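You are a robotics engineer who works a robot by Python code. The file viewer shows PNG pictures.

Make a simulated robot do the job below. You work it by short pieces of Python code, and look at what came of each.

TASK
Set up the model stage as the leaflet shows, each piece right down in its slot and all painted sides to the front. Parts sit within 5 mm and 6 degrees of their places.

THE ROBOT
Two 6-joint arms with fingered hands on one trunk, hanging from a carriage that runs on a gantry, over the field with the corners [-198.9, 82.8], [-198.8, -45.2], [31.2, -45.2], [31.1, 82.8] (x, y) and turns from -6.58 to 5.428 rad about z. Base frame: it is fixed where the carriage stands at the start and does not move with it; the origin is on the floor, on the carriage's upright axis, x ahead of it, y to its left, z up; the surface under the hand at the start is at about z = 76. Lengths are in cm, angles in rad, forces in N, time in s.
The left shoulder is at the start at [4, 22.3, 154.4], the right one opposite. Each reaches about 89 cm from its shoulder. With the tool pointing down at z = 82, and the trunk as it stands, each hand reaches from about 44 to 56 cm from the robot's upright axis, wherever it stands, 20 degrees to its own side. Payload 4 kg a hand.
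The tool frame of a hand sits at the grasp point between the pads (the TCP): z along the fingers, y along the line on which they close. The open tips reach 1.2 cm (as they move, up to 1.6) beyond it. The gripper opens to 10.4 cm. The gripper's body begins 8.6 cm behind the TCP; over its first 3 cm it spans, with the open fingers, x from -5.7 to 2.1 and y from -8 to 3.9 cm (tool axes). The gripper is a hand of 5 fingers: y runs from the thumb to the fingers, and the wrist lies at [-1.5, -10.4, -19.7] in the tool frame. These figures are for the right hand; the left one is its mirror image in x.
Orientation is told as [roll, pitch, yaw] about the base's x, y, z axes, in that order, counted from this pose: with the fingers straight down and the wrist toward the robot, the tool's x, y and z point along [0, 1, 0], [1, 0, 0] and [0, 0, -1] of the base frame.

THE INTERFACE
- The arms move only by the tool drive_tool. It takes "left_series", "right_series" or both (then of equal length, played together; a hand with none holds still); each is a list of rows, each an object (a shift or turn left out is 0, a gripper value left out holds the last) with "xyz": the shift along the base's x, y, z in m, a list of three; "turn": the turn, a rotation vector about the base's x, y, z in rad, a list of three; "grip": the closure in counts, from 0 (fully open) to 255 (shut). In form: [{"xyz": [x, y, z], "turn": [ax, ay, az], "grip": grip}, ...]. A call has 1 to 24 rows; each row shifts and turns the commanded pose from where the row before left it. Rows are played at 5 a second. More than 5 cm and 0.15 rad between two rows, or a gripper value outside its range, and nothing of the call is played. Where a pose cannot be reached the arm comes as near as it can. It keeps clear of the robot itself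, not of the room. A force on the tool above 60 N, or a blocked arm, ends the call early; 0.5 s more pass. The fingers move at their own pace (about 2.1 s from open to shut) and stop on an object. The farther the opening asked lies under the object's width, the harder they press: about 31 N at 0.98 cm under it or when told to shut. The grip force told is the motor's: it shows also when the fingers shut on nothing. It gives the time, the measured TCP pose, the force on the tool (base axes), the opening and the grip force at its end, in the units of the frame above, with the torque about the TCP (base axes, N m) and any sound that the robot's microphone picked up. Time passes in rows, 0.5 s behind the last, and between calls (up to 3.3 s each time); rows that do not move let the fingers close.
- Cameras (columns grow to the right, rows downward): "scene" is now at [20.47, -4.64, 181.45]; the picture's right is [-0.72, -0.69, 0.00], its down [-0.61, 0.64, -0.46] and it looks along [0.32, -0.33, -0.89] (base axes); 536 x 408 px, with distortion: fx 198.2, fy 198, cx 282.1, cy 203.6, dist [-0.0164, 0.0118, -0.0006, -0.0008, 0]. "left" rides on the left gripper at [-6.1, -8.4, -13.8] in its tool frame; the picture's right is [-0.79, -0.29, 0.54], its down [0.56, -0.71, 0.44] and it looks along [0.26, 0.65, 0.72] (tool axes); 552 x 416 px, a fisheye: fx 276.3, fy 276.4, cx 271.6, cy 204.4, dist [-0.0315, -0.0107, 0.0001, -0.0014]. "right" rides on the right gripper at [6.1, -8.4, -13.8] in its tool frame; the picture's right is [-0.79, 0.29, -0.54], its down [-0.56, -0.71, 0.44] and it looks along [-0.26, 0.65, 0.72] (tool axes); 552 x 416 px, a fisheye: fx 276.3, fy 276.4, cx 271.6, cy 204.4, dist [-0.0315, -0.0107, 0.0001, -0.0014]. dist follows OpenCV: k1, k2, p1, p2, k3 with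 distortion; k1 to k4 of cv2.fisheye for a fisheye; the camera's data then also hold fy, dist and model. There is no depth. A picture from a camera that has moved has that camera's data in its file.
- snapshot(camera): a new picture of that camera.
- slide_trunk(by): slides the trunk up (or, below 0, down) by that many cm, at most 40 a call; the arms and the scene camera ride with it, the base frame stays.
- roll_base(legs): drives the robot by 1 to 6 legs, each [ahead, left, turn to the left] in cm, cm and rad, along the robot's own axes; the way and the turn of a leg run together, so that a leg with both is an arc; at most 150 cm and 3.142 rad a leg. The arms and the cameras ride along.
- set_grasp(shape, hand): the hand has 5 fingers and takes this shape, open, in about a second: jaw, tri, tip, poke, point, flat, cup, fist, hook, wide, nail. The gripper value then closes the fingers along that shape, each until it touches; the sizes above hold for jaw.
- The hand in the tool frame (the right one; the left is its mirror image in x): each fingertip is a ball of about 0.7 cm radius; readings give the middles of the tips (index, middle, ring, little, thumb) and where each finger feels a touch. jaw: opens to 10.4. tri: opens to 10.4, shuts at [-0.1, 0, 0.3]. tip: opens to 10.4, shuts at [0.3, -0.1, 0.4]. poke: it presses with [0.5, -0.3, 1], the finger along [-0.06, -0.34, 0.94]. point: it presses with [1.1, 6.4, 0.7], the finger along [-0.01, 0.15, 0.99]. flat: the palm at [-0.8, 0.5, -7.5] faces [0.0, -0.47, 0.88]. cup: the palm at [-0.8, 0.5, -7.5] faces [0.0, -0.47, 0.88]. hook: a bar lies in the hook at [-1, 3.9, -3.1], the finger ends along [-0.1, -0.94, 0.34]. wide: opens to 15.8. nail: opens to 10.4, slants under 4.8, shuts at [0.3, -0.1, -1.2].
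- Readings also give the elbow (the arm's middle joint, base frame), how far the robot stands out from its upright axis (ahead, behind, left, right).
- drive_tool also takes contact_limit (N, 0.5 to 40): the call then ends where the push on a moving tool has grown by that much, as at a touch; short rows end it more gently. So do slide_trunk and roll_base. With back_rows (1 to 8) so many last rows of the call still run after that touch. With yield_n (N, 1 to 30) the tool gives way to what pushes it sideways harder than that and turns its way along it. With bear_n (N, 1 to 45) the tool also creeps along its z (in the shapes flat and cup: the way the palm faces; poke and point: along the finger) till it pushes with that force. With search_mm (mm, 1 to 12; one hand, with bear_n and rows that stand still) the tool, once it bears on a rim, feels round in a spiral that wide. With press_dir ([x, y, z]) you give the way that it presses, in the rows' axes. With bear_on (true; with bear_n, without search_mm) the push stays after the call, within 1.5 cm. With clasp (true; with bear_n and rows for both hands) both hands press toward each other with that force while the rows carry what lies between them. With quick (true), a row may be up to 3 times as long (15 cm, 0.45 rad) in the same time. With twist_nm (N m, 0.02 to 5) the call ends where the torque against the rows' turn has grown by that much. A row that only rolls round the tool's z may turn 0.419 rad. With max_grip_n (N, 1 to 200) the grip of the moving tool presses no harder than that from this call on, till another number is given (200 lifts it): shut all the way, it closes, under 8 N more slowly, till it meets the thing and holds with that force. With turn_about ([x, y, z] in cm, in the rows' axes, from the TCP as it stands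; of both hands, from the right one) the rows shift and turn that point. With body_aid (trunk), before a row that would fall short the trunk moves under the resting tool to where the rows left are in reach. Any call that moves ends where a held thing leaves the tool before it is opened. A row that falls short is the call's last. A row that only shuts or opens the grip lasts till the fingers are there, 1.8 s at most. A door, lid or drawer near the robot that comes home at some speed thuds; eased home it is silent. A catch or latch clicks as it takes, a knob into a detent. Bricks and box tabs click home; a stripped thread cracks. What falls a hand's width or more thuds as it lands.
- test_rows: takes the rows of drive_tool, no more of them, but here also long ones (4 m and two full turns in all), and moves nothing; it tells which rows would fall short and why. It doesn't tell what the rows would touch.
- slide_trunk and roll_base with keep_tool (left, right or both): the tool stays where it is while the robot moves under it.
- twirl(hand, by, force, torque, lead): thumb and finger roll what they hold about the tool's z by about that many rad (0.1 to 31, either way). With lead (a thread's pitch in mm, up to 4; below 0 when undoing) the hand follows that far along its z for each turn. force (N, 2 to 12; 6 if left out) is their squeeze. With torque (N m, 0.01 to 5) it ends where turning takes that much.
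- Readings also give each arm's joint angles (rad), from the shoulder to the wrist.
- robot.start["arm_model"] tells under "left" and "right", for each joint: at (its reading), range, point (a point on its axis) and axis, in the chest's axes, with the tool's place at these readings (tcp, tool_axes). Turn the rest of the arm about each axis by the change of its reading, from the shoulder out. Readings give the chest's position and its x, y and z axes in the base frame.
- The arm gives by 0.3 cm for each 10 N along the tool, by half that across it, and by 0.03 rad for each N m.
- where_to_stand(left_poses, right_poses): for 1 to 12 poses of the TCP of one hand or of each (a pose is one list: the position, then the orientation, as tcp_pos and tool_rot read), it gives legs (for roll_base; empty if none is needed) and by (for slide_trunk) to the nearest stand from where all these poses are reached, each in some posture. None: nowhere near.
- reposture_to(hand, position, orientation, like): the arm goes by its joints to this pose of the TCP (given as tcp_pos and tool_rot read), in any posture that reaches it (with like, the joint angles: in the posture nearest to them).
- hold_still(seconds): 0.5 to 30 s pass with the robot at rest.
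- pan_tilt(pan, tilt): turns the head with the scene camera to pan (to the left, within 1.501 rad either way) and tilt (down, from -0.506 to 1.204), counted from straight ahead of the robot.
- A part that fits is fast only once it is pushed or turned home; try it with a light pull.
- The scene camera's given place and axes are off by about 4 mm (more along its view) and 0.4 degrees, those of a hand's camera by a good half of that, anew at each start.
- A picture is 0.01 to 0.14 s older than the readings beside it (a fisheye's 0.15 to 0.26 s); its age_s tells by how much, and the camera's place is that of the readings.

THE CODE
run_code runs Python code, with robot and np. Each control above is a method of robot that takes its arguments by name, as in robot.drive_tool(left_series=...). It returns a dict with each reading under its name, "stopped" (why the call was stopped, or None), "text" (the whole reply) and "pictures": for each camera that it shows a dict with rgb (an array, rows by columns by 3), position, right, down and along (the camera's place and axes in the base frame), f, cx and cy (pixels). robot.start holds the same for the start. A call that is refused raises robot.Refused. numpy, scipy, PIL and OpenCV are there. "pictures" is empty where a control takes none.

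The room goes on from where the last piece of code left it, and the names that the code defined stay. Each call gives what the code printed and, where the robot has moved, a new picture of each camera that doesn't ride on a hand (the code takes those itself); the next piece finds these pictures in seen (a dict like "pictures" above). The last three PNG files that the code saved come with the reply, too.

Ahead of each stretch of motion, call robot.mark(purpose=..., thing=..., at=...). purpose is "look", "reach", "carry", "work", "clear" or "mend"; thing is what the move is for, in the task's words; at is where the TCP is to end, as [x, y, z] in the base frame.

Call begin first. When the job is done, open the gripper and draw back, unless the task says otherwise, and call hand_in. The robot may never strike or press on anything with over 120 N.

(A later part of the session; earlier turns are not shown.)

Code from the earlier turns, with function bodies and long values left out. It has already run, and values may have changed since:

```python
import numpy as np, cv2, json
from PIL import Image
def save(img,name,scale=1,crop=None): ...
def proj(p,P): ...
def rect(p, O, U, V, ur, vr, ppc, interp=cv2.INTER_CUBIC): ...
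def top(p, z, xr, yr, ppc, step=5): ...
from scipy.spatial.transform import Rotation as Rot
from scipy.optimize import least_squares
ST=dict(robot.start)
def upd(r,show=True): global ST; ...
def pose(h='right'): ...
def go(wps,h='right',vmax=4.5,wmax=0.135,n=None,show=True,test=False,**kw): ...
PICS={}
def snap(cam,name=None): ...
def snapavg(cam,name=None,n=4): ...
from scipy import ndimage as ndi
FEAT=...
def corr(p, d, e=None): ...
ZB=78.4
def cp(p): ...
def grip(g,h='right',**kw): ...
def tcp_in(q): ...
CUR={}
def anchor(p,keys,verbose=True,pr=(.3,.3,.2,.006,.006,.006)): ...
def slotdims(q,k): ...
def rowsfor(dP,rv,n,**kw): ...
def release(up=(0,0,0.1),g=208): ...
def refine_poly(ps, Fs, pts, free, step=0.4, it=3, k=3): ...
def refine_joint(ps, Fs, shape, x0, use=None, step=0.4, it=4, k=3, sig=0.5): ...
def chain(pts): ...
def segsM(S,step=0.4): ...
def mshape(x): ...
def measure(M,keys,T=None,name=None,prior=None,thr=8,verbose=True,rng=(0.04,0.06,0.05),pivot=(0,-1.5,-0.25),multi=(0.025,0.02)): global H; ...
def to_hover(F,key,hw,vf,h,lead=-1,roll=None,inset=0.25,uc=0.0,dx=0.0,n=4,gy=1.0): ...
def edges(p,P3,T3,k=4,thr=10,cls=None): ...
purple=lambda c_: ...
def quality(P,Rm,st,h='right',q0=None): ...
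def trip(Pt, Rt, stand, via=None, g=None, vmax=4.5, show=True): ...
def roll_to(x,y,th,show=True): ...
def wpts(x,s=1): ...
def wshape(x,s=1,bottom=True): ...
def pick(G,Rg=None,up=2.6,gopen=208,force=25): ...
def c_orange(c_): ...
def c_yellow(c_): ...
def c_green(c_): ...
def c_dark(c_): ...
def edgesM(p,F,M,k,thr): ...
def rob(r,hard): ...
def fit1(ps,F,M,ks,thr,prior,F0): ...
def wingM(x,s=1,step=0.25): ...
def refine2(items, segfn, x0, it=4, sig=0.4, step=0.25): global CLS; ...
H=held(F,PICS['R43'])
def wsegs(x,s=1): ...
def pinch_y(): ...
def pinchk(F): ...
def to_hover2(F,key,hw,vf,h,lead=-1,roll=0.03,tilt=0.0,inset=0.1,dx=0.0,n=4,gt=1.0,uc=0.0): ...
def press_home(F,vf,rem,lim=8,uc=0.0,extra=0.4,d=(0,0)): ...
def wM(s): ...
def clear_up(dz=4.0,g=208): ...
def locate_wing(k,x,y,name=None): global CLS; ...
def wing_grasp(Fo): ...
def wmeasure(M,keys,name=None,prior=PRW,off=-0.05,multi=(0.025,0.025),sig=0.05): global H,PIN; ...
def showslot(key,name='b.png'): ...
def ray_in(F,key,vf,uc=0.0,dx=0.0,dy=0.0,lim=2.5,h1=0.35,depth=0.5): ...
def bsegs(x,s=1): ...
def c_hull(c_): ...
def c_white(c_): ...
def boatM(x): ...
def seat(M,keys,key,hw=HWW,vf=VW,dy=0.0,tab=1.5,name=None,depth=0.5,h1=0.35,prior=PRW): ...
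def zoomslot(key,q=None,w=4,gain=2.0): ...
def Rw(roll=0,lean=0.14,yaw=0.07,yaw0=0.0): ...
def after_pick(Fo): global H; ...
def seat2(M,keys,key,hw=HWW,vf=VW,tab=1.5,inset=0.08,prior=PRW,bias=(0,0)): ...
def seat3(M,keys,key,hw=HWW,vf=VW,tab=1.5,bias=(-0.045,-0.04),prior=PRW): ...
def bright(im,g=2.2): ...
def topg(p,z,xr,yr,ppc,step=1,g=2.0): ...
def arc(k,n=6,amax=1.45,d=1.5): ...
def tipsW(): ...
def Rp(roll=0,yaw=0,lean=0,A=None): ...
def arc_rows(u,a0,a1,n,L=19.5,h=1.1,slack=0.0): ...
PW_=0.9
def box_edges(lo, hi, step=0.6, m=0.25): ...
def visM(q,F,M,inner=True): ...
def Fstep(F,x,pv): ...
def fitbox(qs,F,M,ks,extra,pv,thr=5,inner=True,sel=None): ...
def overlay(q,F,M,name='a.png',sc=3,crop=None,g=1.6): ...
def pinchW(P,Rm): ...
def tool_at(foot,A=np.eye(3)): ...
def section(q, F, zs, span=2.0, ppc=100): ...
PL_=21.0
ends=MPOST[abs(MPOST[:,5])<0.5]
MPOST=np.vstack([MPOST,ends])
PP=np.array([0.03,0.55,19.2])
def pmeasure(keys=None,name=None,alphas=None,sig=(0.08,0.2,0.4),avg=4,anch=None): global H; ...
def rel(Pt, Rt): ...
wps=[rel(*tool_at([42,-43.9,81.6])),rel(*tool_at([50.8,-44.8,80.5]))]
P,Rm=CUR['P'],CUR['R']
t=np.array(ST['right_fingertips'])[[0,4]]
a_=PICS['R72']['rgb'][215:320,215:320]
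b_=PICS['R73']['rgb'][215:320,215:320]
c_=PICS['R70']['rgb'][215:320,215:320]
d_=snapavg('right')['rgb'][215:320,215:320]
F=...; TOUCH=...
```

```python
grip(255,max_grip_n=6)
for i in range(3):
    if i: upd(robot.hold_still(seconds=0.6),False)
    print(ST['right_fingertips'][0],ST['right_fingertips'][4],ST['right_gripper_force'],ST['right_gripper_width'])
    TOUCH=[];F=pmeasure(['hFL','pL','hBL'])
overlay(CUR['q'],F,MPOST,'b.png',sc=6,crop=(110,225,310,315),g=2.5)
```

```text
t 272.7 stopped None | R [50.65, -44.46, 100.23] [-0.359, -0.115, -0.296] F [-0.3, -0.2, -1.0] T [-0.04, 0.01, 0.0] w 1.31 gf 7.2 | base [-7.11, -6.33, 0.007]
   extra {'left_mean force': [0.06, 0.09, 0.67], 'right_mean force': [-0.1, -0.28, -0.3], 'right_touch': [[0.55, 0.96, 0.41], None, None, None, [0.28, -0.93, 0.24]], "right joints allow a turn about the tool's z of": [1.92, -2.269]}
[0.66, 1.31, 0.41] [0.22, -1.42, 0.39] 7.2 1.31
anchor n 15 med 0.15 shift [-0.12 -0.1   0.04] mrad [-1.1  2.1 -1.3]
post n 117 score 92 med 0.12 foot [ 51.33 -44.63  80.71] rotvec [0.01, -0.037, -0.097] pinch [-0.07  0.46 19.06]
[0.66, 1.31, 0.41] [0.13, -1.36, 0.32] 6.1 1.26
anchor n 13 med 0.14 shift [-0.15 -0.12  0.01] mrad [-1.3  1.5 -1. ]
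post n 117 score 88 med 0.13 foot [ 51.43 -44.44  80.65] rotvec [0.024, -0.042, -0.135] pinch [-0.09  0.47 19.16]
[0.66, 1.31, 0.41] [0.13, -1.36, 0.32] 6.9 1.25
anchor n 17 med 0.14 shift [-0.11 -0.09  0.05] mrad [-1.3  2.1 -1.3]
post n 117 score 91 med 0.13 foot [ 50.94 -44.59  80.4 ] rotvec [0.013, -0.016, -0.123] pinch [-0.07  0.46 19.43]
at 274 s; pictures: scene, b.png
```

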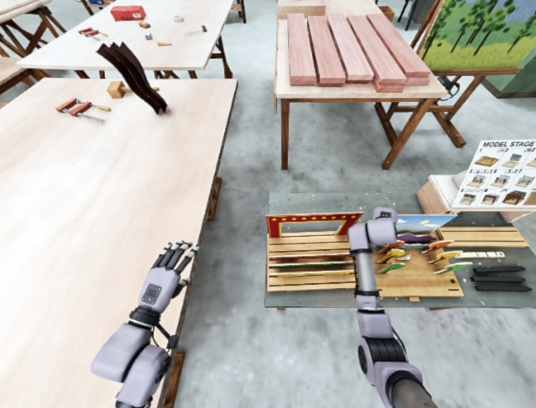

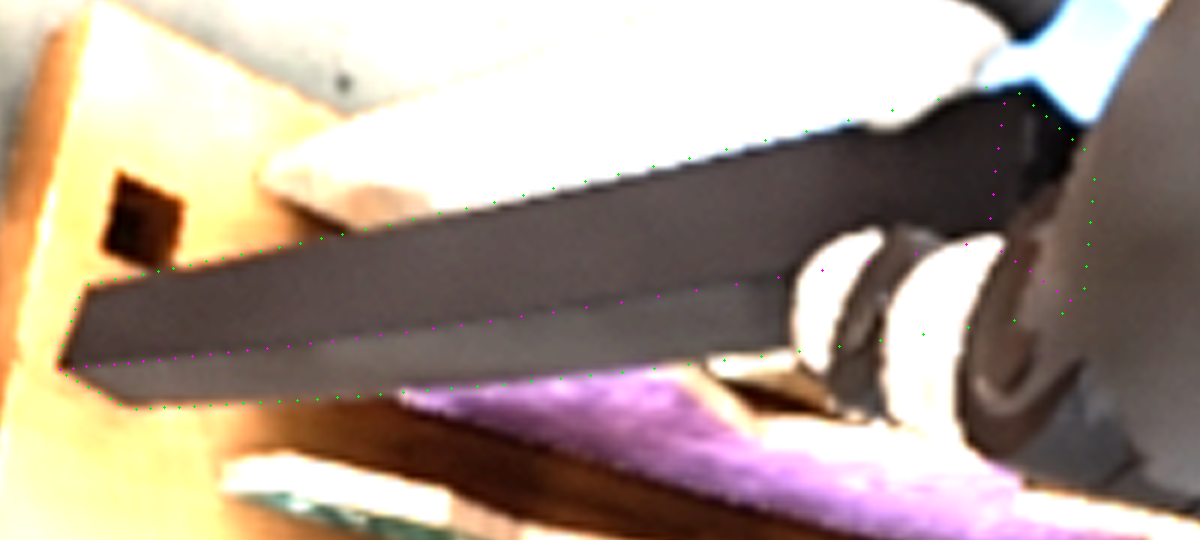

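```python
def quickpost():
    q=dict(CUR['q']);q['rgb']=snap('right')['rgb'];F0=CUR['F'];m=F0[0]+F0[1]@PP
    extra=lambda G_:(G_[1].T@(m-G_[0])-PP)/np.array([.2,.2,.03])
    st_=[(m-A_@PP,A_) for A_ in [Rot.from_rotvec(v).as_matrix()@F0[1] for v in[(0,0,0),(0,.025,0),(0,-.025,0),(0,.05,0),(0,-.05,0)]]]
    F_=max((fitbox([q],G_,MPOST,(5,2,2),extra,PP,thr=3.5) for G_ in st_),key=lambda o:o[1])[0]
    return F_
for i in range(5):
    upd(robot.hold_still(seconds=0.5),False);F_=quickpost()
    print(ST['t'],ST['right_fingertips'][0],ST['right_fingertips'][4],ST['right_gripper_force'],ST['right_gripper_width'],F_[0],Rot.from_matrix(F_[1]).as_rotvec().round(3).tolist())
```

```text
274.4 [0.66, 1.31, 0.41] [0.13, -1.5, 0.37] 6.0 1.2 [ 50.94 -44.53  80.45] [0.018, -0.014, -0.124]
274.9 [0.66, 1.31, 0.41] [0.02, -1.56, 0.26] 5.9 1.15 [ 51.04 -44.58  80.47] [0.02, -0.019, -0.084]
275.4 [0.66, 1.31, 0.41] [0.02, -1.56, 0.26] 5.9 1.15 [ 51.05 -44.58  80.45] [0.015, -0.023, -0.081]
275.9 [0.66, 1.31, 0.41] [0.02, -1.56, 0.26] 5.2 1.15 [ 51.05 -44.58  80.45] [0.014, -0.023, -0.08]
276.5 [0.66, 1.31, 0.41] [0.02, -1.56, 0.26] 6.2 1.15 [ 51.05 -44.58  80.45] [0.014, -0.024, -0.078]
at 276 s; pictures: scene
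```

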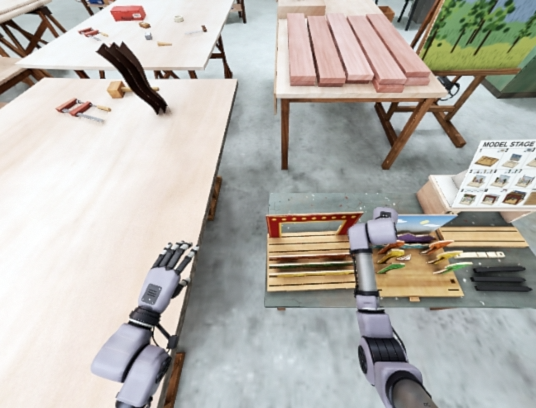

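```python
def edgeoff(q,P0,T_,D,L=0.55,half=0.45,ppc=100,sign=-1):
    # offset along D of the edge through P0 (running along T_); sign -1: it gets darker along D
    im=rect(q,P0,T_,D,(-L,L),(-half-0.2,half+0.2),ppc).astype(float);pr=im[::-1,:,0].mean(1)
    g=ndi.gaussian_filter1d(pr,5,order=1)*sign;s_=(np.arange(len(pr))+0.5)/ppc-half-0.2;ok=abs(s_)<=half
    j=np.argmax(np.where(ok,g,-9));w=np.where(abs(s_-s_[j])<0.16,np.clip(g-0.5*g[j],0,None),0)
    return (w*s_).sum()/w.sum(),g[j]
HH=0.95
def lanchor(p,keys):
    key=keys[0];q=cp(p);x,y=FEAT[key][:2];d=np.zeros(3)
    sh=lambda d:corr(q,np.zeros(6),np.r_[d,0,0,0])
    for half in(0.6,0.25):
        q1=sh(d)
        ex,gx=edgeoff(q1,[x-HH,y+0.35,ZB],[0,1,0],[1,0,0],0.35,half);ey,gy=edgeoff(q1,[x,y+HH,ZB],[1,0,0],[0,-1,0],0.55,half)
        d=d+SGN*np.array([ex,-ey,0])
    q1=sh(d);bx,_=edgeoff(q1,[x+HH,y+0.35,ZB],[0,1,0],[-1,0,0],0.35,0.3)
    print('hole shift',d[:2].round(2),'last',round(ex,3),round(ey,3),'g',round(gx,1),round(gy,1),'size x',round(2*HH-bx,2))
    return q1
q=cp(CUR['p']);SGN=-np.sign((corr(q,np.zeros(6),np.r_[1,0,0,0,0,0])['position']-q['position'])[0]);print(SGN)
def foot_edges(q,F):
    A=F[1];ex,gx=edgeoff(q,F[0]-0.9*A[:,0],A[:,1],A[:,0],0.55,0.25);ey,gy=edgeoff(q,F[0]+0.9*A[:,1],A[:,0],-A[:,1],0.55,0.25)
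    a=[edgeoff(q,F[0]-0.9*A[:,0]+s_*A[:,1],A[:,1],A[:,0],0.25,0.25)[0] for s_ in(-.45,.45)];b_=[edgeoff(q,F[0]+0.9*A[:,1]+s_*A[:,0],A[:,0],-A[:,1],0.25,0.25)[0] for s_ in(-.45,.45)]
    print('foot edges',round(ex,3),round(ey,3),'g',round(gx,1),round(gy,1),'yaw res',round(-(a[1]-a[0])/0.9,3),round(-(b_[1]-b_[0])/0.9,3))
    return (F[0]+ex*A[:,0]-ey*A[:,1],A)
PP=np.array([-0.05,0.46,19.1]);TOUCH=[]
F=pmeasure(['hBL'],'R74',sig=(0.1,0.15,0.04),anch=lanchor,avg=6);F=foot_edges(CUR['q'],F);print(F[0],F[0][2]-ZB)
def zoomhole(key,q=None,r=2.6):
    q=q or CUR['q'];x,y=FEAT[key][:2];ur=(-y-r,-y+r);vr=(x-r-1.5,x+r);ppc=130
    im=rect(q,[0,0,ZB],[0,-1,0],[1,0,0],ur,vr,ppc).astype(float);im=(np.clip(im/200,0,1)**0.6*255).astype(np.uint8).copy()
    f=lambda X,Y:(int((-Y-ur[0])*ppc),int((vr[1]-X)*ppc))
    for a in(-1,1):
        for b_ in(-1,1):
            cv2.drawMarker(im,f(x+a*HH,y+b_*HH),(0,255,0),cv2.MARKER_CROSS,16,1)
            c_=CUR['F'][0]+CUR['F'][1]@np.array([a*.9,b_*.9,0]);c_=q['position']+(c_-q['position'])*(ZB-q['position'][2])/(c_[2]-q['position'][2])
            cv2.drawMarker(im,f(*c_[:2]),(0,255,255),cv2.MARKER_TILTED_CROSS,12,1)
    return im
def setF(F):
    global H
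    CUR['F']=F;H=(CUR['R'].T@(F[0]-CUR['P']),CUR['R'].T@F[1])
setF(F);Image.fromarray(zoomhole('hBL')).save('a.png')
```

```text
-1.0
hole shift [-0.23 -0.09] last -0.004 -0.004 g 3.1 4.7 size x 1.76
post n 115 score 88 med 0.12 foot [ 50.94 -44.41  80.72] rotvec [0.023, -0.022, -0.076] pinch [-0.14  0.49 19.11]
foot edges -0.008 -0.008 g 3.4 3.9 yaw res -0.051 -0.04
[ 50.94 -44.4   80.72] 1.1482145742487262
at 276 s; pictures: a.png
```

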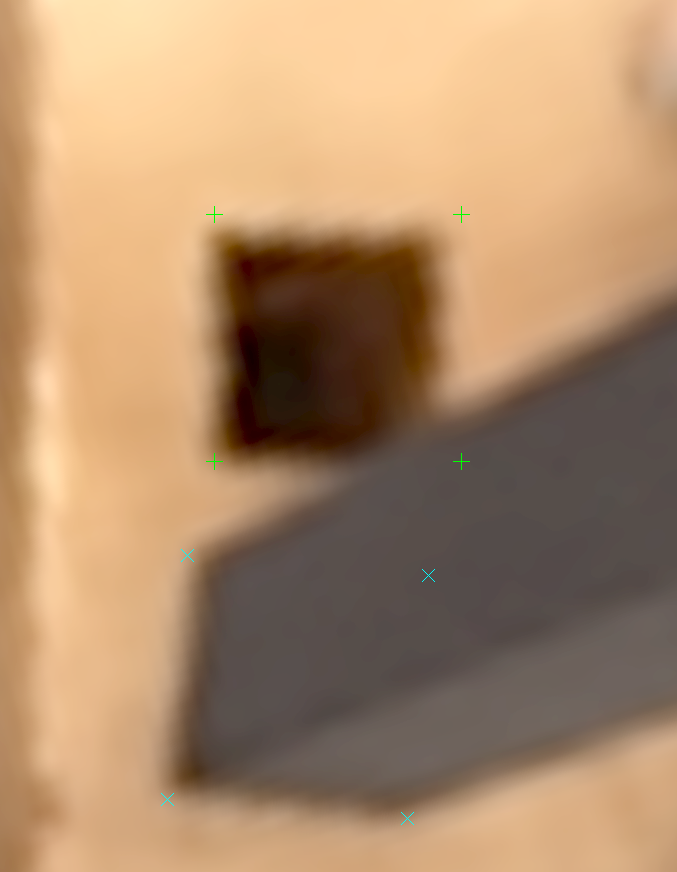

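```python
q=CUR['q'];x,y=FEAT['hBL'][:2]
for gam in (1,1.6,2.2,3):
    q1=dict(q);q1['rgb']=(255*(q['rgb']/255.)**gam).astype(np.float32)
    e=[edgeoff(q1,[x-HH,y+0.45,ZB],[0,1,0],[1,0,0],0.3,.3)[0],edgeoff(q1,[x+HH,y+0.2,ZB],[0,1,0],[-1,0,0],0.5,.3)[0],edgeoff(q1,[x,y+HH,ZB],[1,0,0],[0,-1,0],0.5,.3)[0],edgeoff(q1,[x+0.35,y-HH,ZB],[1,0,0],[0,1,0],0.35,.3)[0]]
    print(gam,np.round(e,3),1.9-e[0]-e[1],1.9-e[2]-e[3])
    for z0 in (0.6,2,5,9):
        im,u,v=section(q1,F,[(z0,z0+1.2)])[0];pr=im.astype(float).mean((0,2));g=ndi.gaussian_filter1d(pr,3,order=1);xs=(np.arange(len(pr))+.5)/100-2;cs=[]
        for sx,sy in((1,1),(-1,1),(-1,-1),(1,-1)):
            c=F[1]@np.array([sx*.9,sy*.9,0]);C=F[0]+F[1][:,2]*(z0+0.6);D=(q['position']-C)@v;cs.append(round(float((c@u)*D/(D-c@v)),3))
        ed=[float(xs[abs(xs-c)<0.22][np.argmax(abs(g[abs(xs-c)<0.22]))]) for c in cs[:3]]
        print('   ',z0,cs[:3],np.round(ed,3).tolist())
```

```text
1 [-0.    0.14 -0.    0.15] 1.7624826957469686 1.7461044203355998
    0.6 [-1.253, 0.399, 1.193] [-1.165, 0.395, 1.195]
    2 [-1.253, 0.399, 1.193] [-1.375, 0.375, 1.185]
    5 [-1.253, 0.399, 1.193] [-1.225, 0.375, 1.145]
    9 [-1.253, 0.399, 1.193] [-1.255, 0.415, 1.175]
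1.6 [-0.03  0.11 -0.04  0.13] 1.8259792363093035 1.8178622225369538
    0.6 [-1.253, 0.399, 1.193] [-1.175, 0.405, 1.215]
    2 [-1.253, 0.399, 1.193] [-1.465, 0.385, 1.205]
    5 [-1.253, 0.399, 1.193] [-1.245, 0.375, 1.165]
    9 [-1.253, 0.399, 1.193] [-1.265, 0.415, 1.175]
2.2 [-0.05  0.08 -0.07  0.11] 1.8697473829254572 1.8664871139876795
    0.6 [-1.253, 0.399, 1.193] [-1.185, 0.415, 1.225]
    2 [-1.253, 0.399, 1.193] [-1.465, 0.385, 1.215]
    5 [-1.253, 0.399, 1.193] [-1.275, 0.385, 1.185]
    9 [-1.253, 0.399, 1.193] [-1.265, 0.415, 1.185]
3 [-0.07  0.06 -0.1   0.09] 1.9102400556981083 1.9092201781263884
    0.6 [-1.253, 0.399, 1.193] [-1.465, 0.415, 1.235]
    2 [-1.253, 0.399, 1.193] [-1.465, 0.395, 1.225]
    5 [-1.253, 0.399, 1.193] [-1.305, 0.385, 1.195]
    9 [-1.253, 0.399, 1.193] [-1.275, 0.415, 1.185]
at 276 s; pictures: none, as the robot has not moved
```

```python
def linq(q):
    if 'lin' not in q or q.get('lin_id')!=id(q['rgb']): q['lin']=(255*(q['rgb']/255.)**2.3).astype(np.float32);q['lin_id']=id(q['rgb'])
    return q['lin']
edges0=edges
def edgesL(p,P3,T3,k=4,thr=10,cls=None):
    e,n,ok=edges0(p,P3,T3,k,thr,cls)
    if k>3: return e,n,ok
    img=linq(p);s=np.arange(-2.5,2.51,0.125);t=np.c_[n[:,1],-n[:,0]];prof=0
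    for o in(-1,0,1):
        g=(e[:,None]+s[None,:,None]*n[:,None]+o*t[:,None]).astype(np.float32)
        prof=prof+cv2.remap(img,g[...,0].copy(),g[...,1].copy(),cv2.INTER_CUBIC)/3
    gm=np.linalg.norm(ndi.gaussian_filter1d(prof,4,axis=1,order=1,mode='nearest'),axis=2);gm[:,abs(s)>1.2]=0
    w=np.clip(gm-0.75*gm.max(1,keepdims=True),0,None)+1e-12;off=(w*s).sum(1)/w.sum(1)
    return e+off[:,None]*n,n,ok&(abs(off)<0.9)
def fitbox(qs,F,M,ks,extra,pv,thr=5,inner=True,sel=None):
    for k in ks:
        E=[]
        for q in qs:
            P,T_,sil,inn=visM(q,F,M);use=sil|(inn&inner)
            if sel is not None: use&=sel(q,P,M)
            e,n,ok=edgesL(q,P,T_,k,thr);ok&=use;E.append((e,n,ok))
        if sum(e[2].sum() for e in E)<8: return F,-9,9,0,E
        raw=lambda G_:np.concatenate([((proj(q,G_[0]+M[ok,:3]@G_[1].T)-e[ok])*n[ok]).sum(1) for q,(e,n,ok) in zip(qs,E) if ok.any()])
        def f(x):
            G_=Fstep(F,x,pv);return np.r_[rob(raw(G_)/0.3,k<2.5),extra(G_)]
        r=least_squares(f,np.zeros(6),x_scale=[1,1,1,.05,.05,.05],max_nfev=15);F=Fstep(F,r.x,pv)
    res=abs(raw(F));return F,np.exp(-(res/0.4)**2).sum()-0.5*(np.array(extra(F))**2).sum(),np.median(res),len(res),E
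def edgeoff(q,P0,T_,D,L=0.55,half=0.45,ppc=100,sign=-1,ch=0):
    q1=dict(q);q1['rgb']=linq(q)
    im=rect(q1,P0,T_,D,(-L,L),(-half-0.2,half+0.2),ppc).astype(float);pr=im[::-1,:,ch].mean(1)
    g=ndi.gaussian_filter1d(pr,5,order=1)*sign;s_=(np.arange(len(pr))+0.5)/ppc-half-0.2;ok=abs(s_)<=half
    j=np.argmax(np.where(ok,g,-9));w=np.where(abs(s_-s_[j])<0.16,np.clip(g-0.5*g[j],0,None),0)+1e-12
    return (w*s_).sum()/w.sum(),g[j]
for sg in (0.4,0.04):
    F=pmeasure(['hBL'],'R74',sig=(0.1,0.15,sg),anch=lanchor,avg=6);F=foot_edges(CUR['q'],F);print(F[0],F[0][2]-ZB)
setF(F);Image.fromarray(zoomhole('hBL')).save('a.png')
```

```text
hole shift [-0.18 -0.16] last -0.01 -0.005 g 1.5 3.6 size x 1.88
post n 113 score 90 med 0.1 foot [ 50.88 -44.25  81.16] rotvec [0.024, -0.021, -0.076] pinch [-0.02  0.27 18.67]
foot edges -0.012 -0.008 g 2.2 2.7 yaw res -0.047 -0.035
[ 50.87 -44.24  81.16] 1.58864970723711
hole shift [-0.18 -0.16] last -0.01 -0.005 g 1.4 3.5 size x 1.88
post n 115 score 91 med 0.12 foot [ 50.96 -44.41  80.75] rotvec [0.013, -0.026, -0.079] pinch [ 0.    0.24 19.09]
foot edges -0.013 -0.006 g 2.1 2.6 yaw res -0.047 -0.028
[ 50.95 -44.41  80.75] 1.1778438224175005
at 276 s; pictures: a.png
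```

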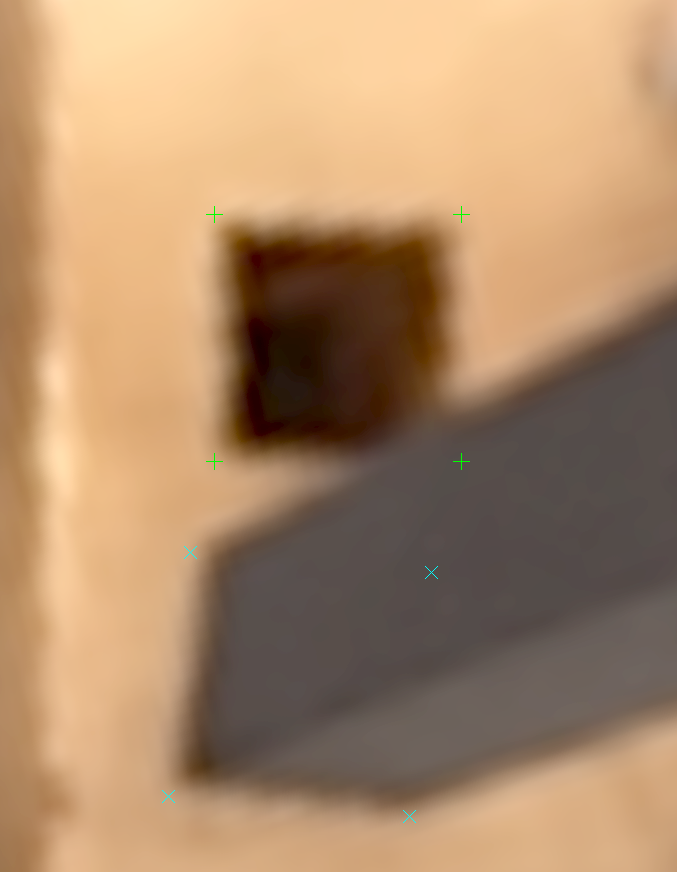

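```python
PP=np.array([0,0.27,18.95])
F=pmeasure(['hBL'],'R74',sig=(0.1,0.15,0.04),anch=lanchor,avg=6);F=foot_edges(CUR['q'],F)
F=(F[0],F[1]@Rot.from_euler('z',-0.02).as_matrix());setF(F)
def raydir():
    d=CUR['q']['position']-CUR['F'][0];return d/d[2]
def post_to(foot,A=np.eye(3),n=4,**kw):
    F=CUR['F'];rv=Rot.from_matrix(A@F[1].T).as_rotvec();dR=Rot.from_rotvec(rv).as_matrix()
    dP=np.array(foot)+dR@(CUR['P']-F[0])-CUR['P'];return rowsfor(dP,rv,n)
d=raydir();print(d)
HC_=np.r_[FEAT['hBL'][:2],ZB]
robot.mark(purpose='work',thing='first black post into the back left hole',at=[53.9,-45.0,97.0])
upd(robot.drive_tool(right_series=post_to(HC_+d*0.8,n=5)))
F=pmeasure(['hBL'],'R75',sig=(0.1,0.15,0.04),anch=lanchor,avg=6)
d=raydir();h=F[0][2]-ZB;print('h',h,'ray err',F[0]-d*h-HC_)
Image.fromarray(zoomhole('hBL')).save('a.png');print(ST['right_fingertips'][0],ST['right_fingertips'][4])
```

```text
hole shift [-0.18 -0.16] last -0.009 -0.006 g 1.5 3.7 size x 1.88
post n 115 score 92 med 0.11 foot [ 50.93 -44.35  80.89] rotvec [0.017, -0.024, -0.079] pinch [ 0.    0.24 18.94]
foot edges -0.01 -0.008 g 2.3 2.9 yaw res -0.047 -0.033
[-0.23  0.44  1.  ]
t 277.9 stopped None | R [54.18, -44.67, 99.63] [-0.385, -0.1, -0.192] F [-0.8, -0.2, -0.2] T [-0.02, -0.03, -0.01] w 1.31 gf 6.4 | base [-7.11, -6.33, 0.007]
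   extra {'right_touch': [[0.5, 0.76, 0.35], None, None, None, [0.02, -0.94, 0.34]], "right joints allow a turn about the tool's z of": [1.571, -1.92]}
hole shift [ 0.4  -0.11] last -0.002 0.001 g 1.2 2.7 size x 2.3
post n 112 score 78 med 0.12 foot [ 53.7  -45.3   80.31] rotvec [-0.012, 0.037, 0.076] pinch [ 0.21  0.44 18.94]
h 0.7397654486463097 ray err [-0.01 -0.41  0.  ]
[0.66, 1.31, 0.41] [-0.1, -1.44, 0.28]
at 278 s; pictures: scene, a.png
```

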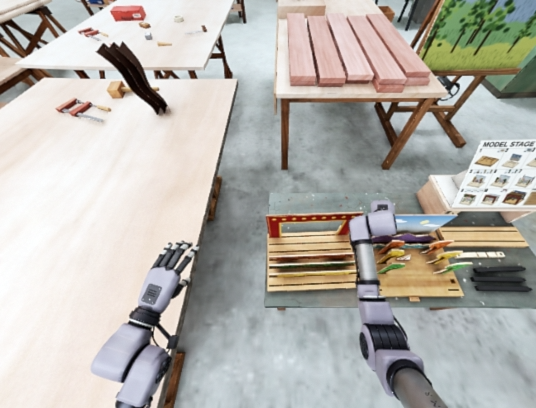

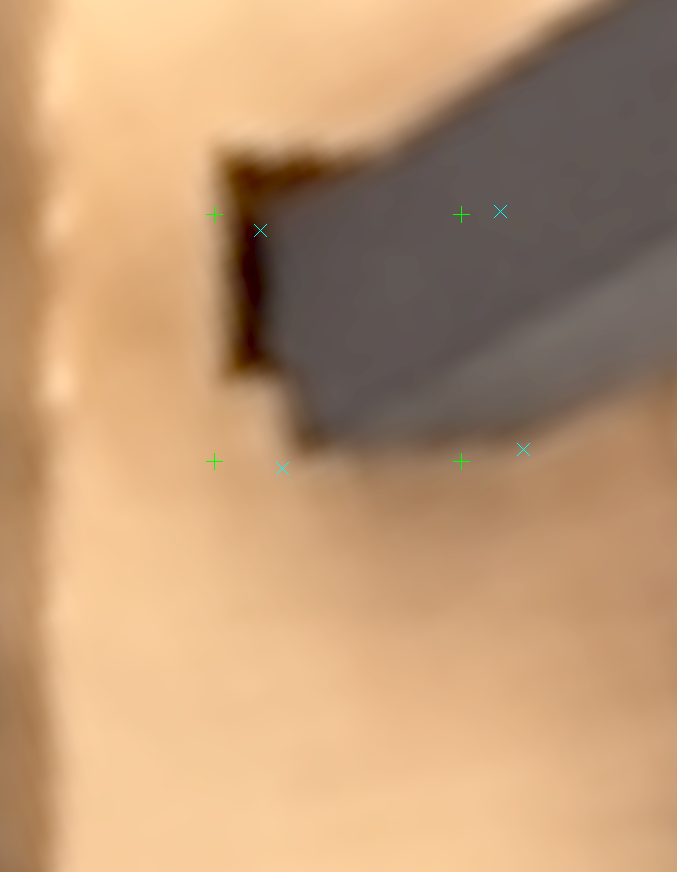

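```python
def rep():
    F_=quickpost();print(ST['t'],ST['right_fingertips'][0],ST['right_fingertips'][4],ST['right_gripper_force'],ST['right_gripper_width'],F_[0],Rot.from_matrix(F_[1]).as_rotvec().round(3).tolist())
rep()
for i in range(4):
    upd(robot.hold_still(seconds=0.5),False);rep()
```

```text
277.9 [0.66, 1.31, 0.41] [-0.1, -1.44, 0.28] 6.4 1.31 [ 53.69 -45.27  80.38] [-0.01, 0.038, 0.077]
278.4 [0.66, 1.31, 0.41] [-0.06, -1.42, 0.21] 6.1 1.43 [ 53.51 -44.89  80.38] [0.007, 0.045, 0.059]
278.9 [0.66, 1.31, 0.41] [-0.06, -1.42, 0.21] 6.0 1.43 [ 53.52 -45.05  80.39] [-0.002, 0.044, 0.058]
279.4 [0.66, 1.31, 0.41] [-0.06, -1.42, 0.21] 6.3 1.43 [ 53.53 -44.97  80.38] [0.003, 0.045, 0.054]
279.9 [0.66, 1.31, 0.41] [-0.06, -1.42, 0.21] 6.1 1.43 [ 53.54 -45.    80.38] [0.001, 0.044, 0.052]
at 280 s; pictures: scene
```

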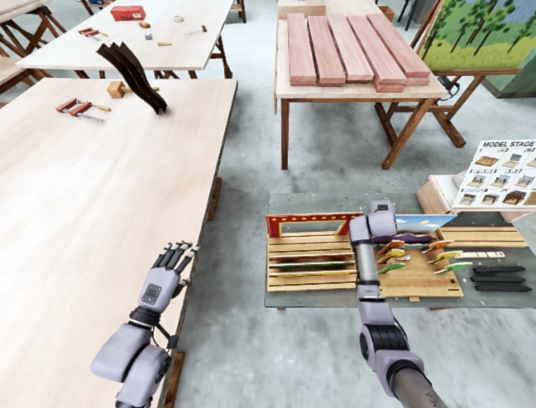

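```python
def base_edges(q,key,half=0.5):
    x,y=FEAT[key][:2];sy=1 if key[2]=='L' else -1;back=key[1]=='B'
    ey=[edgeoff(q,[x+s_,y+sy*2.2,ZB],[1,0,0],[0,-sy,0],1.5,half,sign=1) for s_ in((-3,0,2.2) if back else (-3.5,-0.5,2.5))]
    ex=edgeoff(q,[x+(4.15 if back else -5.85),y+0.6*sy*1,ZB],[0,1,0],[-1 if back else 1,0,0],1.2,half,sign=1)
    return np.array([e[0] for e in ey]),ex[0],[round(float(e[1]),1) for e in ey+[ex]]
p=PICS['R74'];q74=lanchor(p,['hBL']);print(base_edges(q74,'hBL'))
REFE={'hBL':base_edges(q74,'hBL')[:2]}
def banchor(p,keys):
    key=keys[0];q=cp(p);x,y=FEAT[key][:2];d=np.zeros(3);sy=1 if key[2]=='L' else -1;back=key[1]=='B'
    sh=lambda d:corr(q,np.zeros(6),np.r_[d,0,0,0])
    for half in(0.6,0.3):
        ey,ex,g=base_edges(sh(d),key,half);ey=ey-REFE[key][0];ex-=REFE[key][1]
        d=d+SGN*np.array([ex*(-1 if back else 1),-sy*np.median(ey),0])
    q1=sh(d)
    e=[edgeoff(q1,[x-HH,y+0.6,ZB],[0,1,0],[1,0,0],0.2,.25),edgeoff(q1,[x+HH,y+0.6,ZB],[0,1,0],[-1,0,0],0.2,.25),edgeoff(q1,[x,y+HH,ZB],[1,0,0],[0,-1,0],0.6,.25)]
    print('shift',d[:2].round(2),'res',ey.round(2),g,'hole front/back/left',[(round(float(a),2),round(float(b_),1)) for a,b_ in e])
    return q1
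def hm(key,name=None,anch=None):
    F=pmeasure([key],name,sig=(0.1,0.15,0.04),anch=anch or banchor,avg=5)
    d=raydir();h=F[0][2]-ZB;e=F[0]-d*h-np.r_[FEAT[key][:2],ZB];print('h',round(h,2),'ray err',e[:2].round(3).tolist(),'tips',ST['right_fingertips'][0],ST['right_fingertips'][4])
    Image.fromarray(zoomhole(key)).save('a.png');return F,e
F,e=hm('hBL')
```

```text
hole shift [-0.18 -0.16] last -0.009 -0.006 g 1.5 3.7 size x 1.88
(array([-0.05, -0.07, -0.06]), np.float64(0.0614559323090226), [2.7, 4.2, 4.2, 4.4])
shift [-0.01 -0.19] res [ 0.05 -0.   -0.  ] [3.6, 3.2, 4.1, 4.9] hole front/back/left [(-0.01, 0.4), (0.02, 4.6), (-0.01, 3.1)]
post n 111 score 84 med 0.08 foot [ 53.03 -45.    80.33] rotvec [0.001, 0.045, 0.053] pinch [ 0.13  0.32 18.94]
h 0.77 ray err [-0.681, -0.12] tips [0.66, 1.31, 0.41] [-0.06, -1.42, 0.21]
at 280 s; pictures: a.png
```

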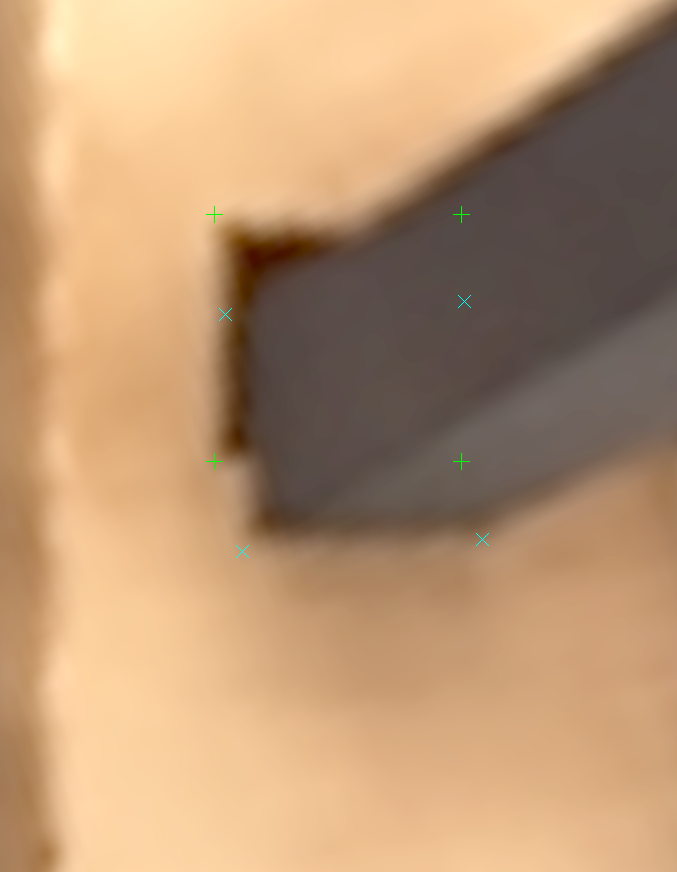

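```python
def ease(dP,rv,n):
    w=np.sin(np.pi*(np.arange(n)+0.5)/n);w/=w.sum()
    return [{'xyz':(np.array(dP)*k/100).tolist(),'turn':(np.array(rv)*k).tolist()} for k in w]
def post_adj(key,h,dyaw=None,n=6,rest=2,bias=(0,0),rvxy=(0,0)):
    F=CUR['F'];yaw=Rot.from_matrix(F[1]).as_rotvec()[2];rv=np.array([rvxy[0],rvxy[1],-yaw if dyaw is None else dyaw])
    tgt=np.r_[FEAT[key][:2],ZB]+raydir()*h+[bias[0],bias[1],0];dR=Rot.from_rotvec(rv).as_matrix()
    dP=tgt+dR@(CUR['P']-F[0])-CUR['P']
    return upd(robot.drive_tool(right_series=ease(dP,rv,n)+[{}]*rest))
post_adj('hBL',0.5,-0.045)
F,e=hm('hBL')
```

```text
t 281.6 stopped None | R [54.83, -44.7, 99.41] [-0.382, -0.102, -0.235] F [0.0, -0.3, 0.1] T [0.0, -0.02, 0.0] w 1.29 gf 5.7 | base [-7.11, -6.33, 0.007]
   extra {'left_mean force': [0.16, -0.13, 0.05], 'right_mean force': [0.45, 0.47, -0.25], 'right_touch': [[0.59, 0.83, 0.37], None, None, None, [0.12, -0.93, 0.32]], "right joints allow a turn about the tool's z of": [1.396, -1.745]}
shift [-0.12 -0.22] res [-0.  0. -0.] [4.9, 3.1, 3.7, 5.0] hole front/back/left [(-0.06, 2.5), (-0.35, 0.0), (-0.11, 1.8)]
post n 113 score 83 med 0.15 foot [ 54.17 -44.88  80.07] rotvec [0.002, 0.018, -0.01] pinch [ 0.23  0.15 18.94]
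h 0.51 ray err [0.395, 0.111] tips [0.66, 1.31, 0.41] [0.04, -1.46, 0.3]
at 282 s; pictures: scene, a.png
```

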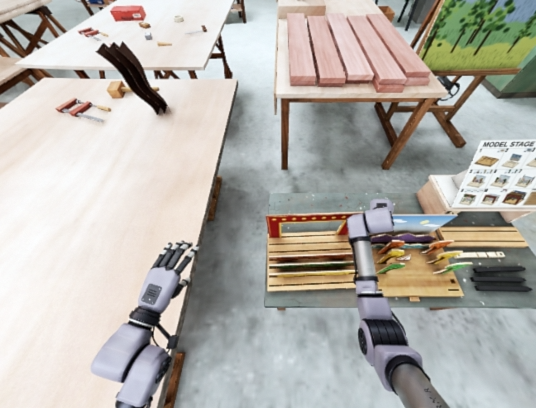

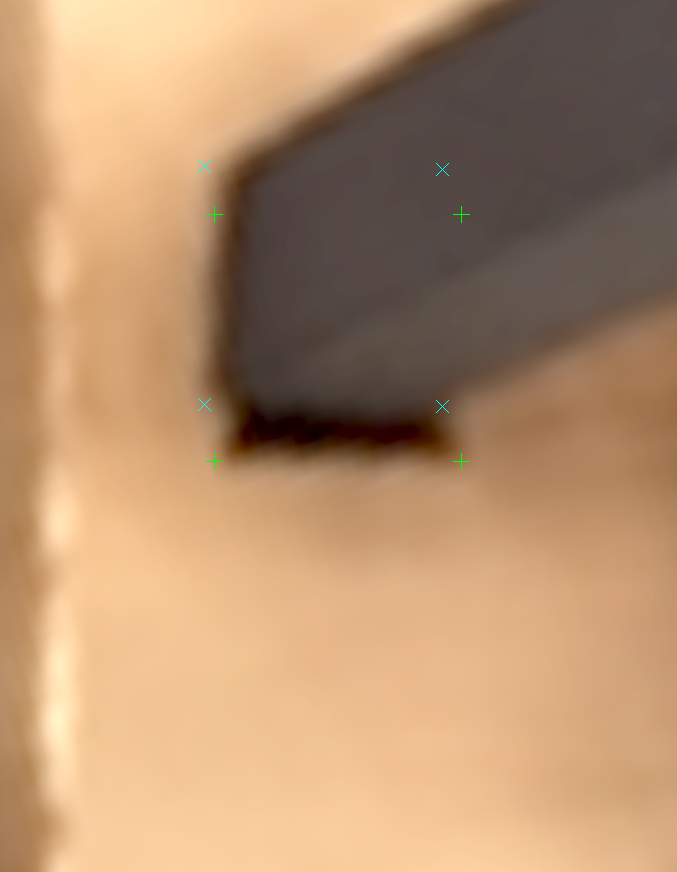

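```python
upd(robot.drive_tool(right_series=ease([-0.2,-0.05,0],[0,0,0],3)+[{}]*4,max_grip_n=2.5))
F,e=hm('hBL')
upd(robot.drive_tool(right_series=[{}]*3),False)
F,e=hm('hBL');print(ST['right_gripper_force'],ST['right_gripper_width'])
```

```text
t 283.1 stopped None | R [54.69, -44.68, 99.48] [-0.382, -0.102, -0.235] F [-0.8, -0.1, -0.5] T [-0.03, 0.01, 0.01] w 1.22 gf 2.5 | base [-7.11, -6.33, 0.007]
   extra {'left_mean force': [0.21, -0.17, -0.19], 'right_mean force': [0.11, -0.02, -0.38], 'right_touch': [[0.64, 0.87, 0.39], None, None, None, [0.25, -0.94, 0.47]], "right joints allow a turn about the tool's z of": [1.396, -1.745]}
shift [-0.18 -0.01] res [-0.    0.    0.01] [4.5, 3.2, 2.7, 3.8] hole front/back/left [(-0.06, 3.2), (0.28, 0.0), (-0.07, 1.4)]
post n 112 score 85 med 0.13 foot [ 54.56 -44.7   80.13] rotvec [0.011, -0.009, -0.039] pinch [ 0.17  0.39 18.95]
h 0.56 ray err [0.814, 0.27] tips [0.65, 1.38, 0.36] [0.04, -1.46, 0.3]
shift [-0.19 -0.02] res [ 0.01 -0.    0.01] [4.6, 2.9, 3.0, 4.5] hole front/back/left [(-0.08, 2.2), (-0.26, 0.0), (-0.07, 0.3)]
post n 116 score 88 med 0.13 foot [ 54.36 -44.41  80.12] rotvec [0.026, 0.0, -0.017] pinch [ 0.21  0.39 18.95]
h 0.55 ray err [0.603, 0.573] tips [0.65, 1.38, 0.36] [0.04, -1.46, 0.3]
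2.2 1.22
at 284 s; pictures: scene, a.png
```

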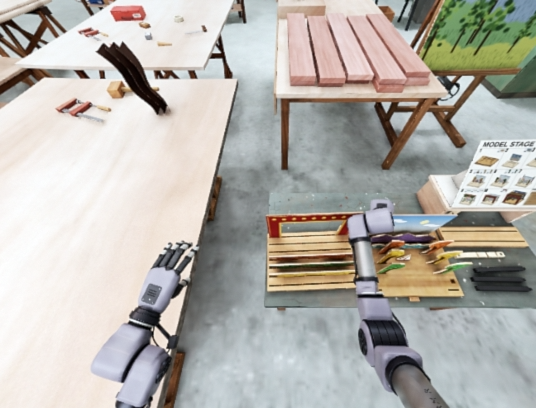

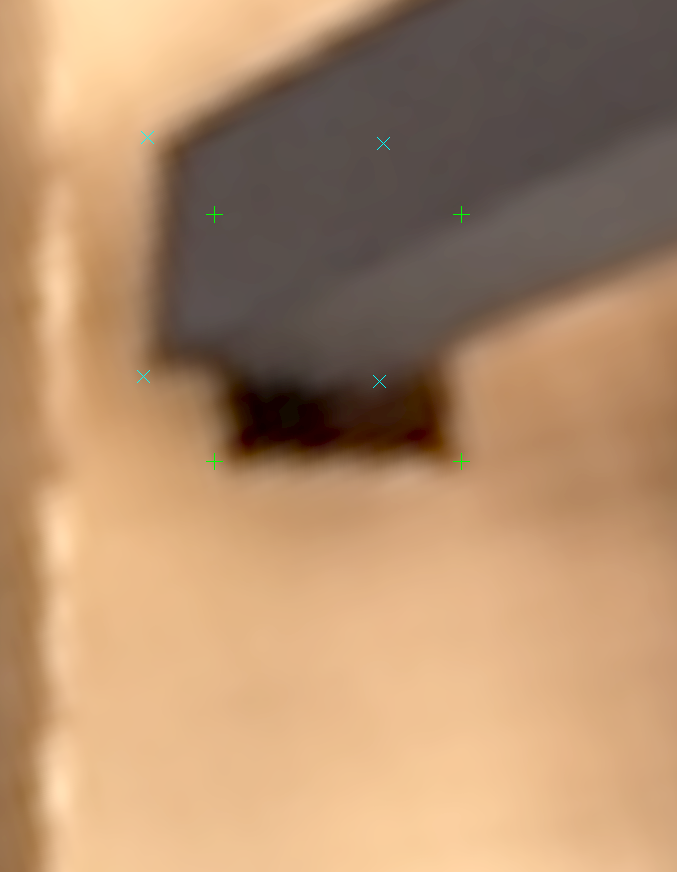

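```python
for i in range(5):
    upd(robot.hold_still(seconds=0.55),False);rep()
F,e=hm('hBL')
```

```text
284.4 [0.65, 1.38, 0.36] [0.04, -1.46, 0.3] 2.7 1.22 [ 54.33 -44.61  80.2 ] [0.018, 0.003, -0.013]
285.0 [0.65, 1.38, 0.36] [0.04, -1.46, 0.3] 2.6 1.22 [ 54.34 -44.51  80.2 ] [0.021, 0.001, -0.012]
285.6 [0.65, 1.38, 0.36] [0.04, -1.46, 0.3] 2.5 1.22 [ 54.34 -44.48  80.2 ] [0.023, 0.001, -0.015]
286.2 [0.65, 1.38, 0.36] [0.04, -1.46, 0.3] 2.5 1.22 [ 54.33 -44.54  80.2 ] [0.02, 0.002, -0.013]
286.8 [0.65, 1.38, 0.36] [0.04, -1.46, 0.3] 2.8 1.22 [ 54.34 -44.51  80.2 ] [0.02, 0.001, -0.012]
shift [-0.18 -0.02] res [ 0.  0. -0.] [5.3, 3.5, 3.1, 4.6] hole front/back/left [(-0.07, 2.9), (-0.2, 0.0), (-0.31, 0.7)]
post n 113 score 90 med 0.13 foot [ 54.36 -44.54  80.14] rotvec [0.021, 0.001, -0.013] pinch [ 0.21  0.42 18.95]
h 0.57 ray err [0.604, 0.429] tips [0.65, 1.38, 0.36] [0.04, -1.46, 0.3]
at 287 s; pictures: scene, a.png
```

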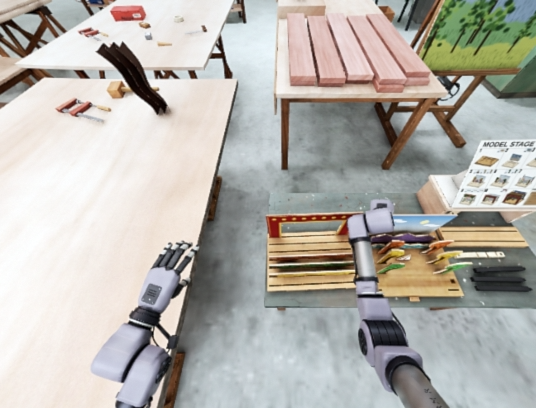

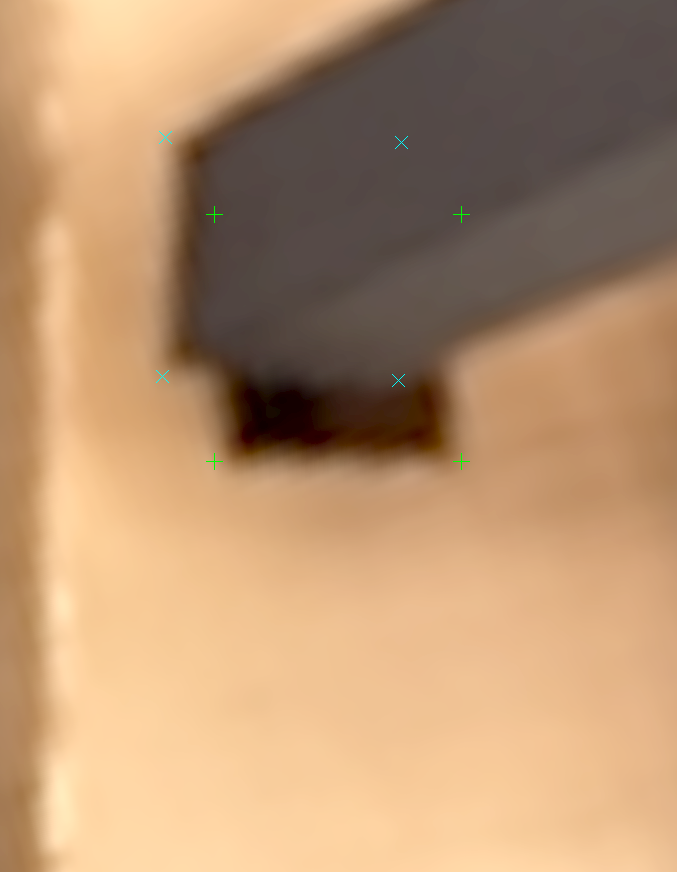

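```python
post_adj('hBL',0.4,0.02,n=8,rest=3)
F,e=hm('hBL')
```

```text
t 289.1 stopped None | R [54.17, -45.24, 99.3] [-0.382, -0.101, -0.217] F [-0.2, 0.8, 2.1] T [-0.03, 0.0, -0.01] w 1.24 gf 2.2 | base [-7.11, -6.33, 0.007]
   extra {'left_mean force': [0.19, 0.01, 0.2], 'right_mean force': [-0.06, -0.07, 1.64], 'right_touch': [[0.58, 0.79, 0.44], None, None, None, [0.13, -0.99, 0.34]], "right joints allow a turn about the tool's z of": [1.571, -1.745]}
shift [-0.02 -0.11] res [ 0.01 -0.   -0.01] [4.3, 3.4, 4.5, 4.2] hole front/back/left [(-0.05, 2.2), (-0.04, 0.0), (-0.23, 1.5)]
post n 114 score 91 med 0.13 foot [ 54.16 -44.79  79.95] rotvec [0.04, -0.015, 0.013] pinch [ 0.33  0.39 18.95]
h 0.38 ray err [0.372, 0.266] tips [0.7, 1.25, 0.39] [0.04, -1.46, 0.3]
at 289 s; pictures: scene, a.png
```

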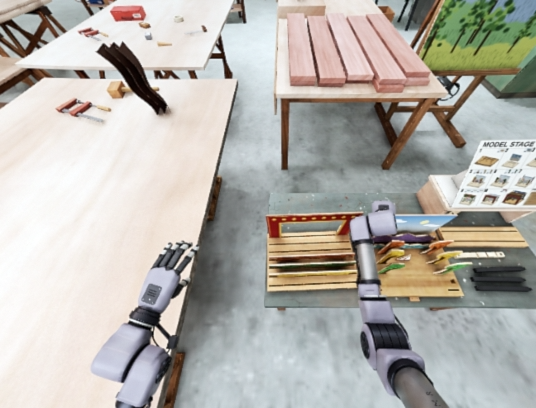

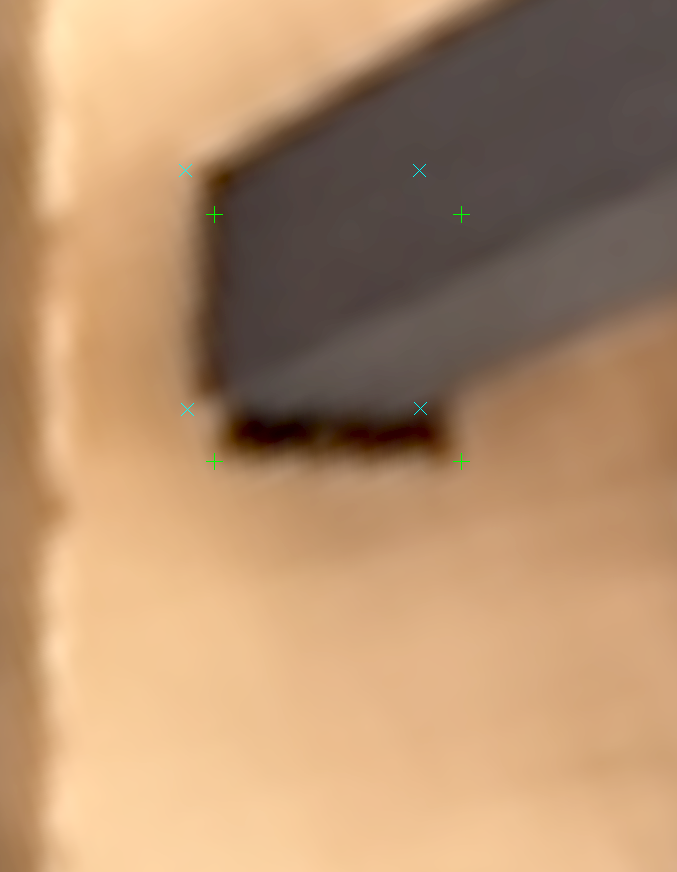

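```python
PP=np.array([0.15,0.39,19.4])
upd(robot.drive_tool(right_series=ease([-0.9,-0.8,0.02],[0,0,0],6)+[{}]*2))
F,e=hm('hBL')
```

```text
t 290.8 stopped None | R [53.12, -46.09, 99.28] [-0.382, -0.099, -0.217] F [1.3, -0.4, -0.9] T [0.02, -0.04, 0.02] w 1.28 gf 2.1 | base [-7.11, -6.33, 0.007]
   extra {'left_mean force': [-0.03, -0.05, 0.12], 'right_mean force': [0.04, 0.28, 0.36], 'right_touch': [[0.61, 0.87, 0.45], None, None, None, [0.13, -0.99, 0.36]], "right joints allow a turn about the tool's z of": [1.571, -1.92]}
shift [-0.04  0.  ] res [ 0.02 -0.   -0.02] [3.7, 3.7, 4.2, 4.0] hole front/back/left [(-0.07, 1.9), (-0.11, 0.0), (-0.27, 1.7)]
post n 116 score 78 med 0.18 foot [ 54.28 -44.92  79.53] rotvec [0.062, -0.073, -0.029] pinch [ 0.24  0.25 19.39]
h -0.04 ray err [0.394, 0.311] tips [0.7, 1.25, 0.39] [0.13, -1.55, 0.29]
at 291 s; pictures: scene, a.png
```

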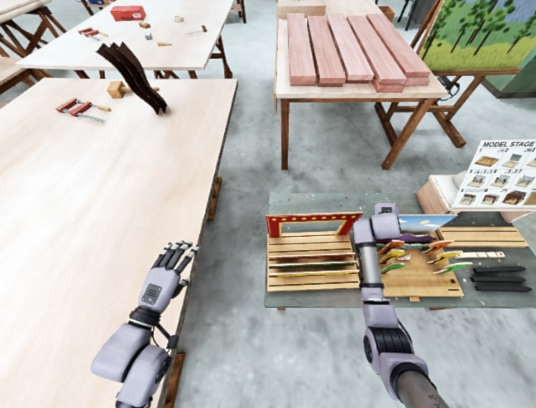

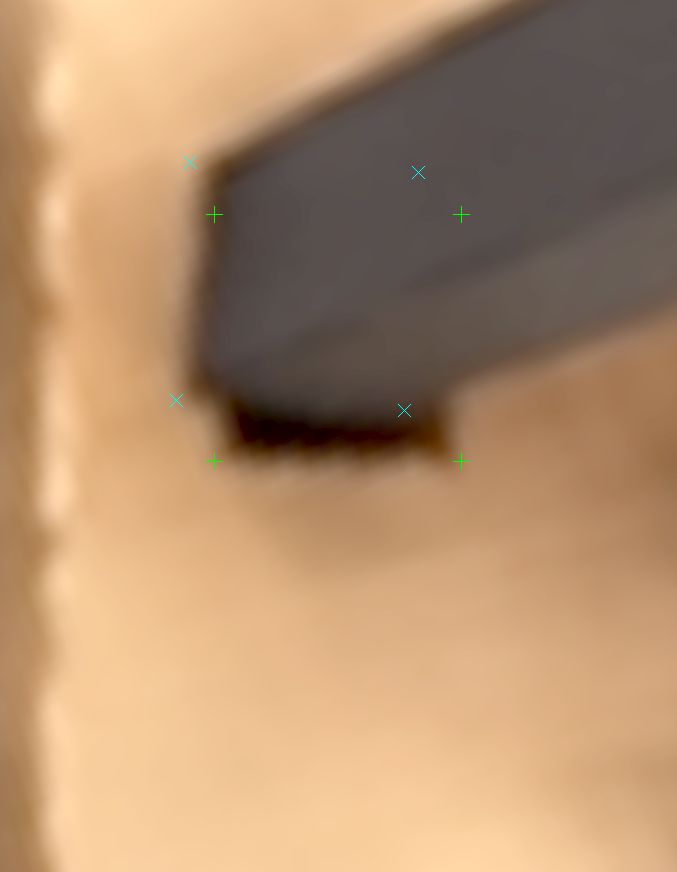

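```python
upd(robot.drive_tool(right_series=ease([-0.15,-0.45,0.03],[0,0,0],4)+[{}]*2))
F,e=hm('hBL')
```

```text
t 292.1 stopped None | R [53.16, -46.56, 99.39] [-0.382, -0.101, -0.217] F [0.9, 0.2, -0.2] T [-0.01, -0.02, 0.01] w 1.23 gf 2.3 | base [-7.11, -6.33, 0.007]
   extra {'left_mean force': [-0.51, -0.44, 0.0], 'right_mean force': [0.22, 0.0, -0.13], 'right_touch': [[0.58, 0.76, 0.46], None, None, None, [0.15, -0.93, 0.34]], "right joints allow a turn about the tool's z of": [1.571, -1.92]}
shift [-0.2  -0.05] res [ 0.03 -0.   -0.01] [3.7, 3.2, 4.2, 4.5] hole front/back/left [(-0.06, 2.5), (0.11, 0.0), (-0.26, 1.9)]
post n 117 score 80 med 0.18 foot [ 54.28 -44.89  79.66] rotvec [0.086, -0.078, -0.025] pinch [ 0.22  0.15 19.41]
h 0.09 ray err [0.423, 0.29] tips [0.7, 1.25, 0.39] [-0.11, -1.51, 0.3]
at 292 s; pictures: scene, a.png
```

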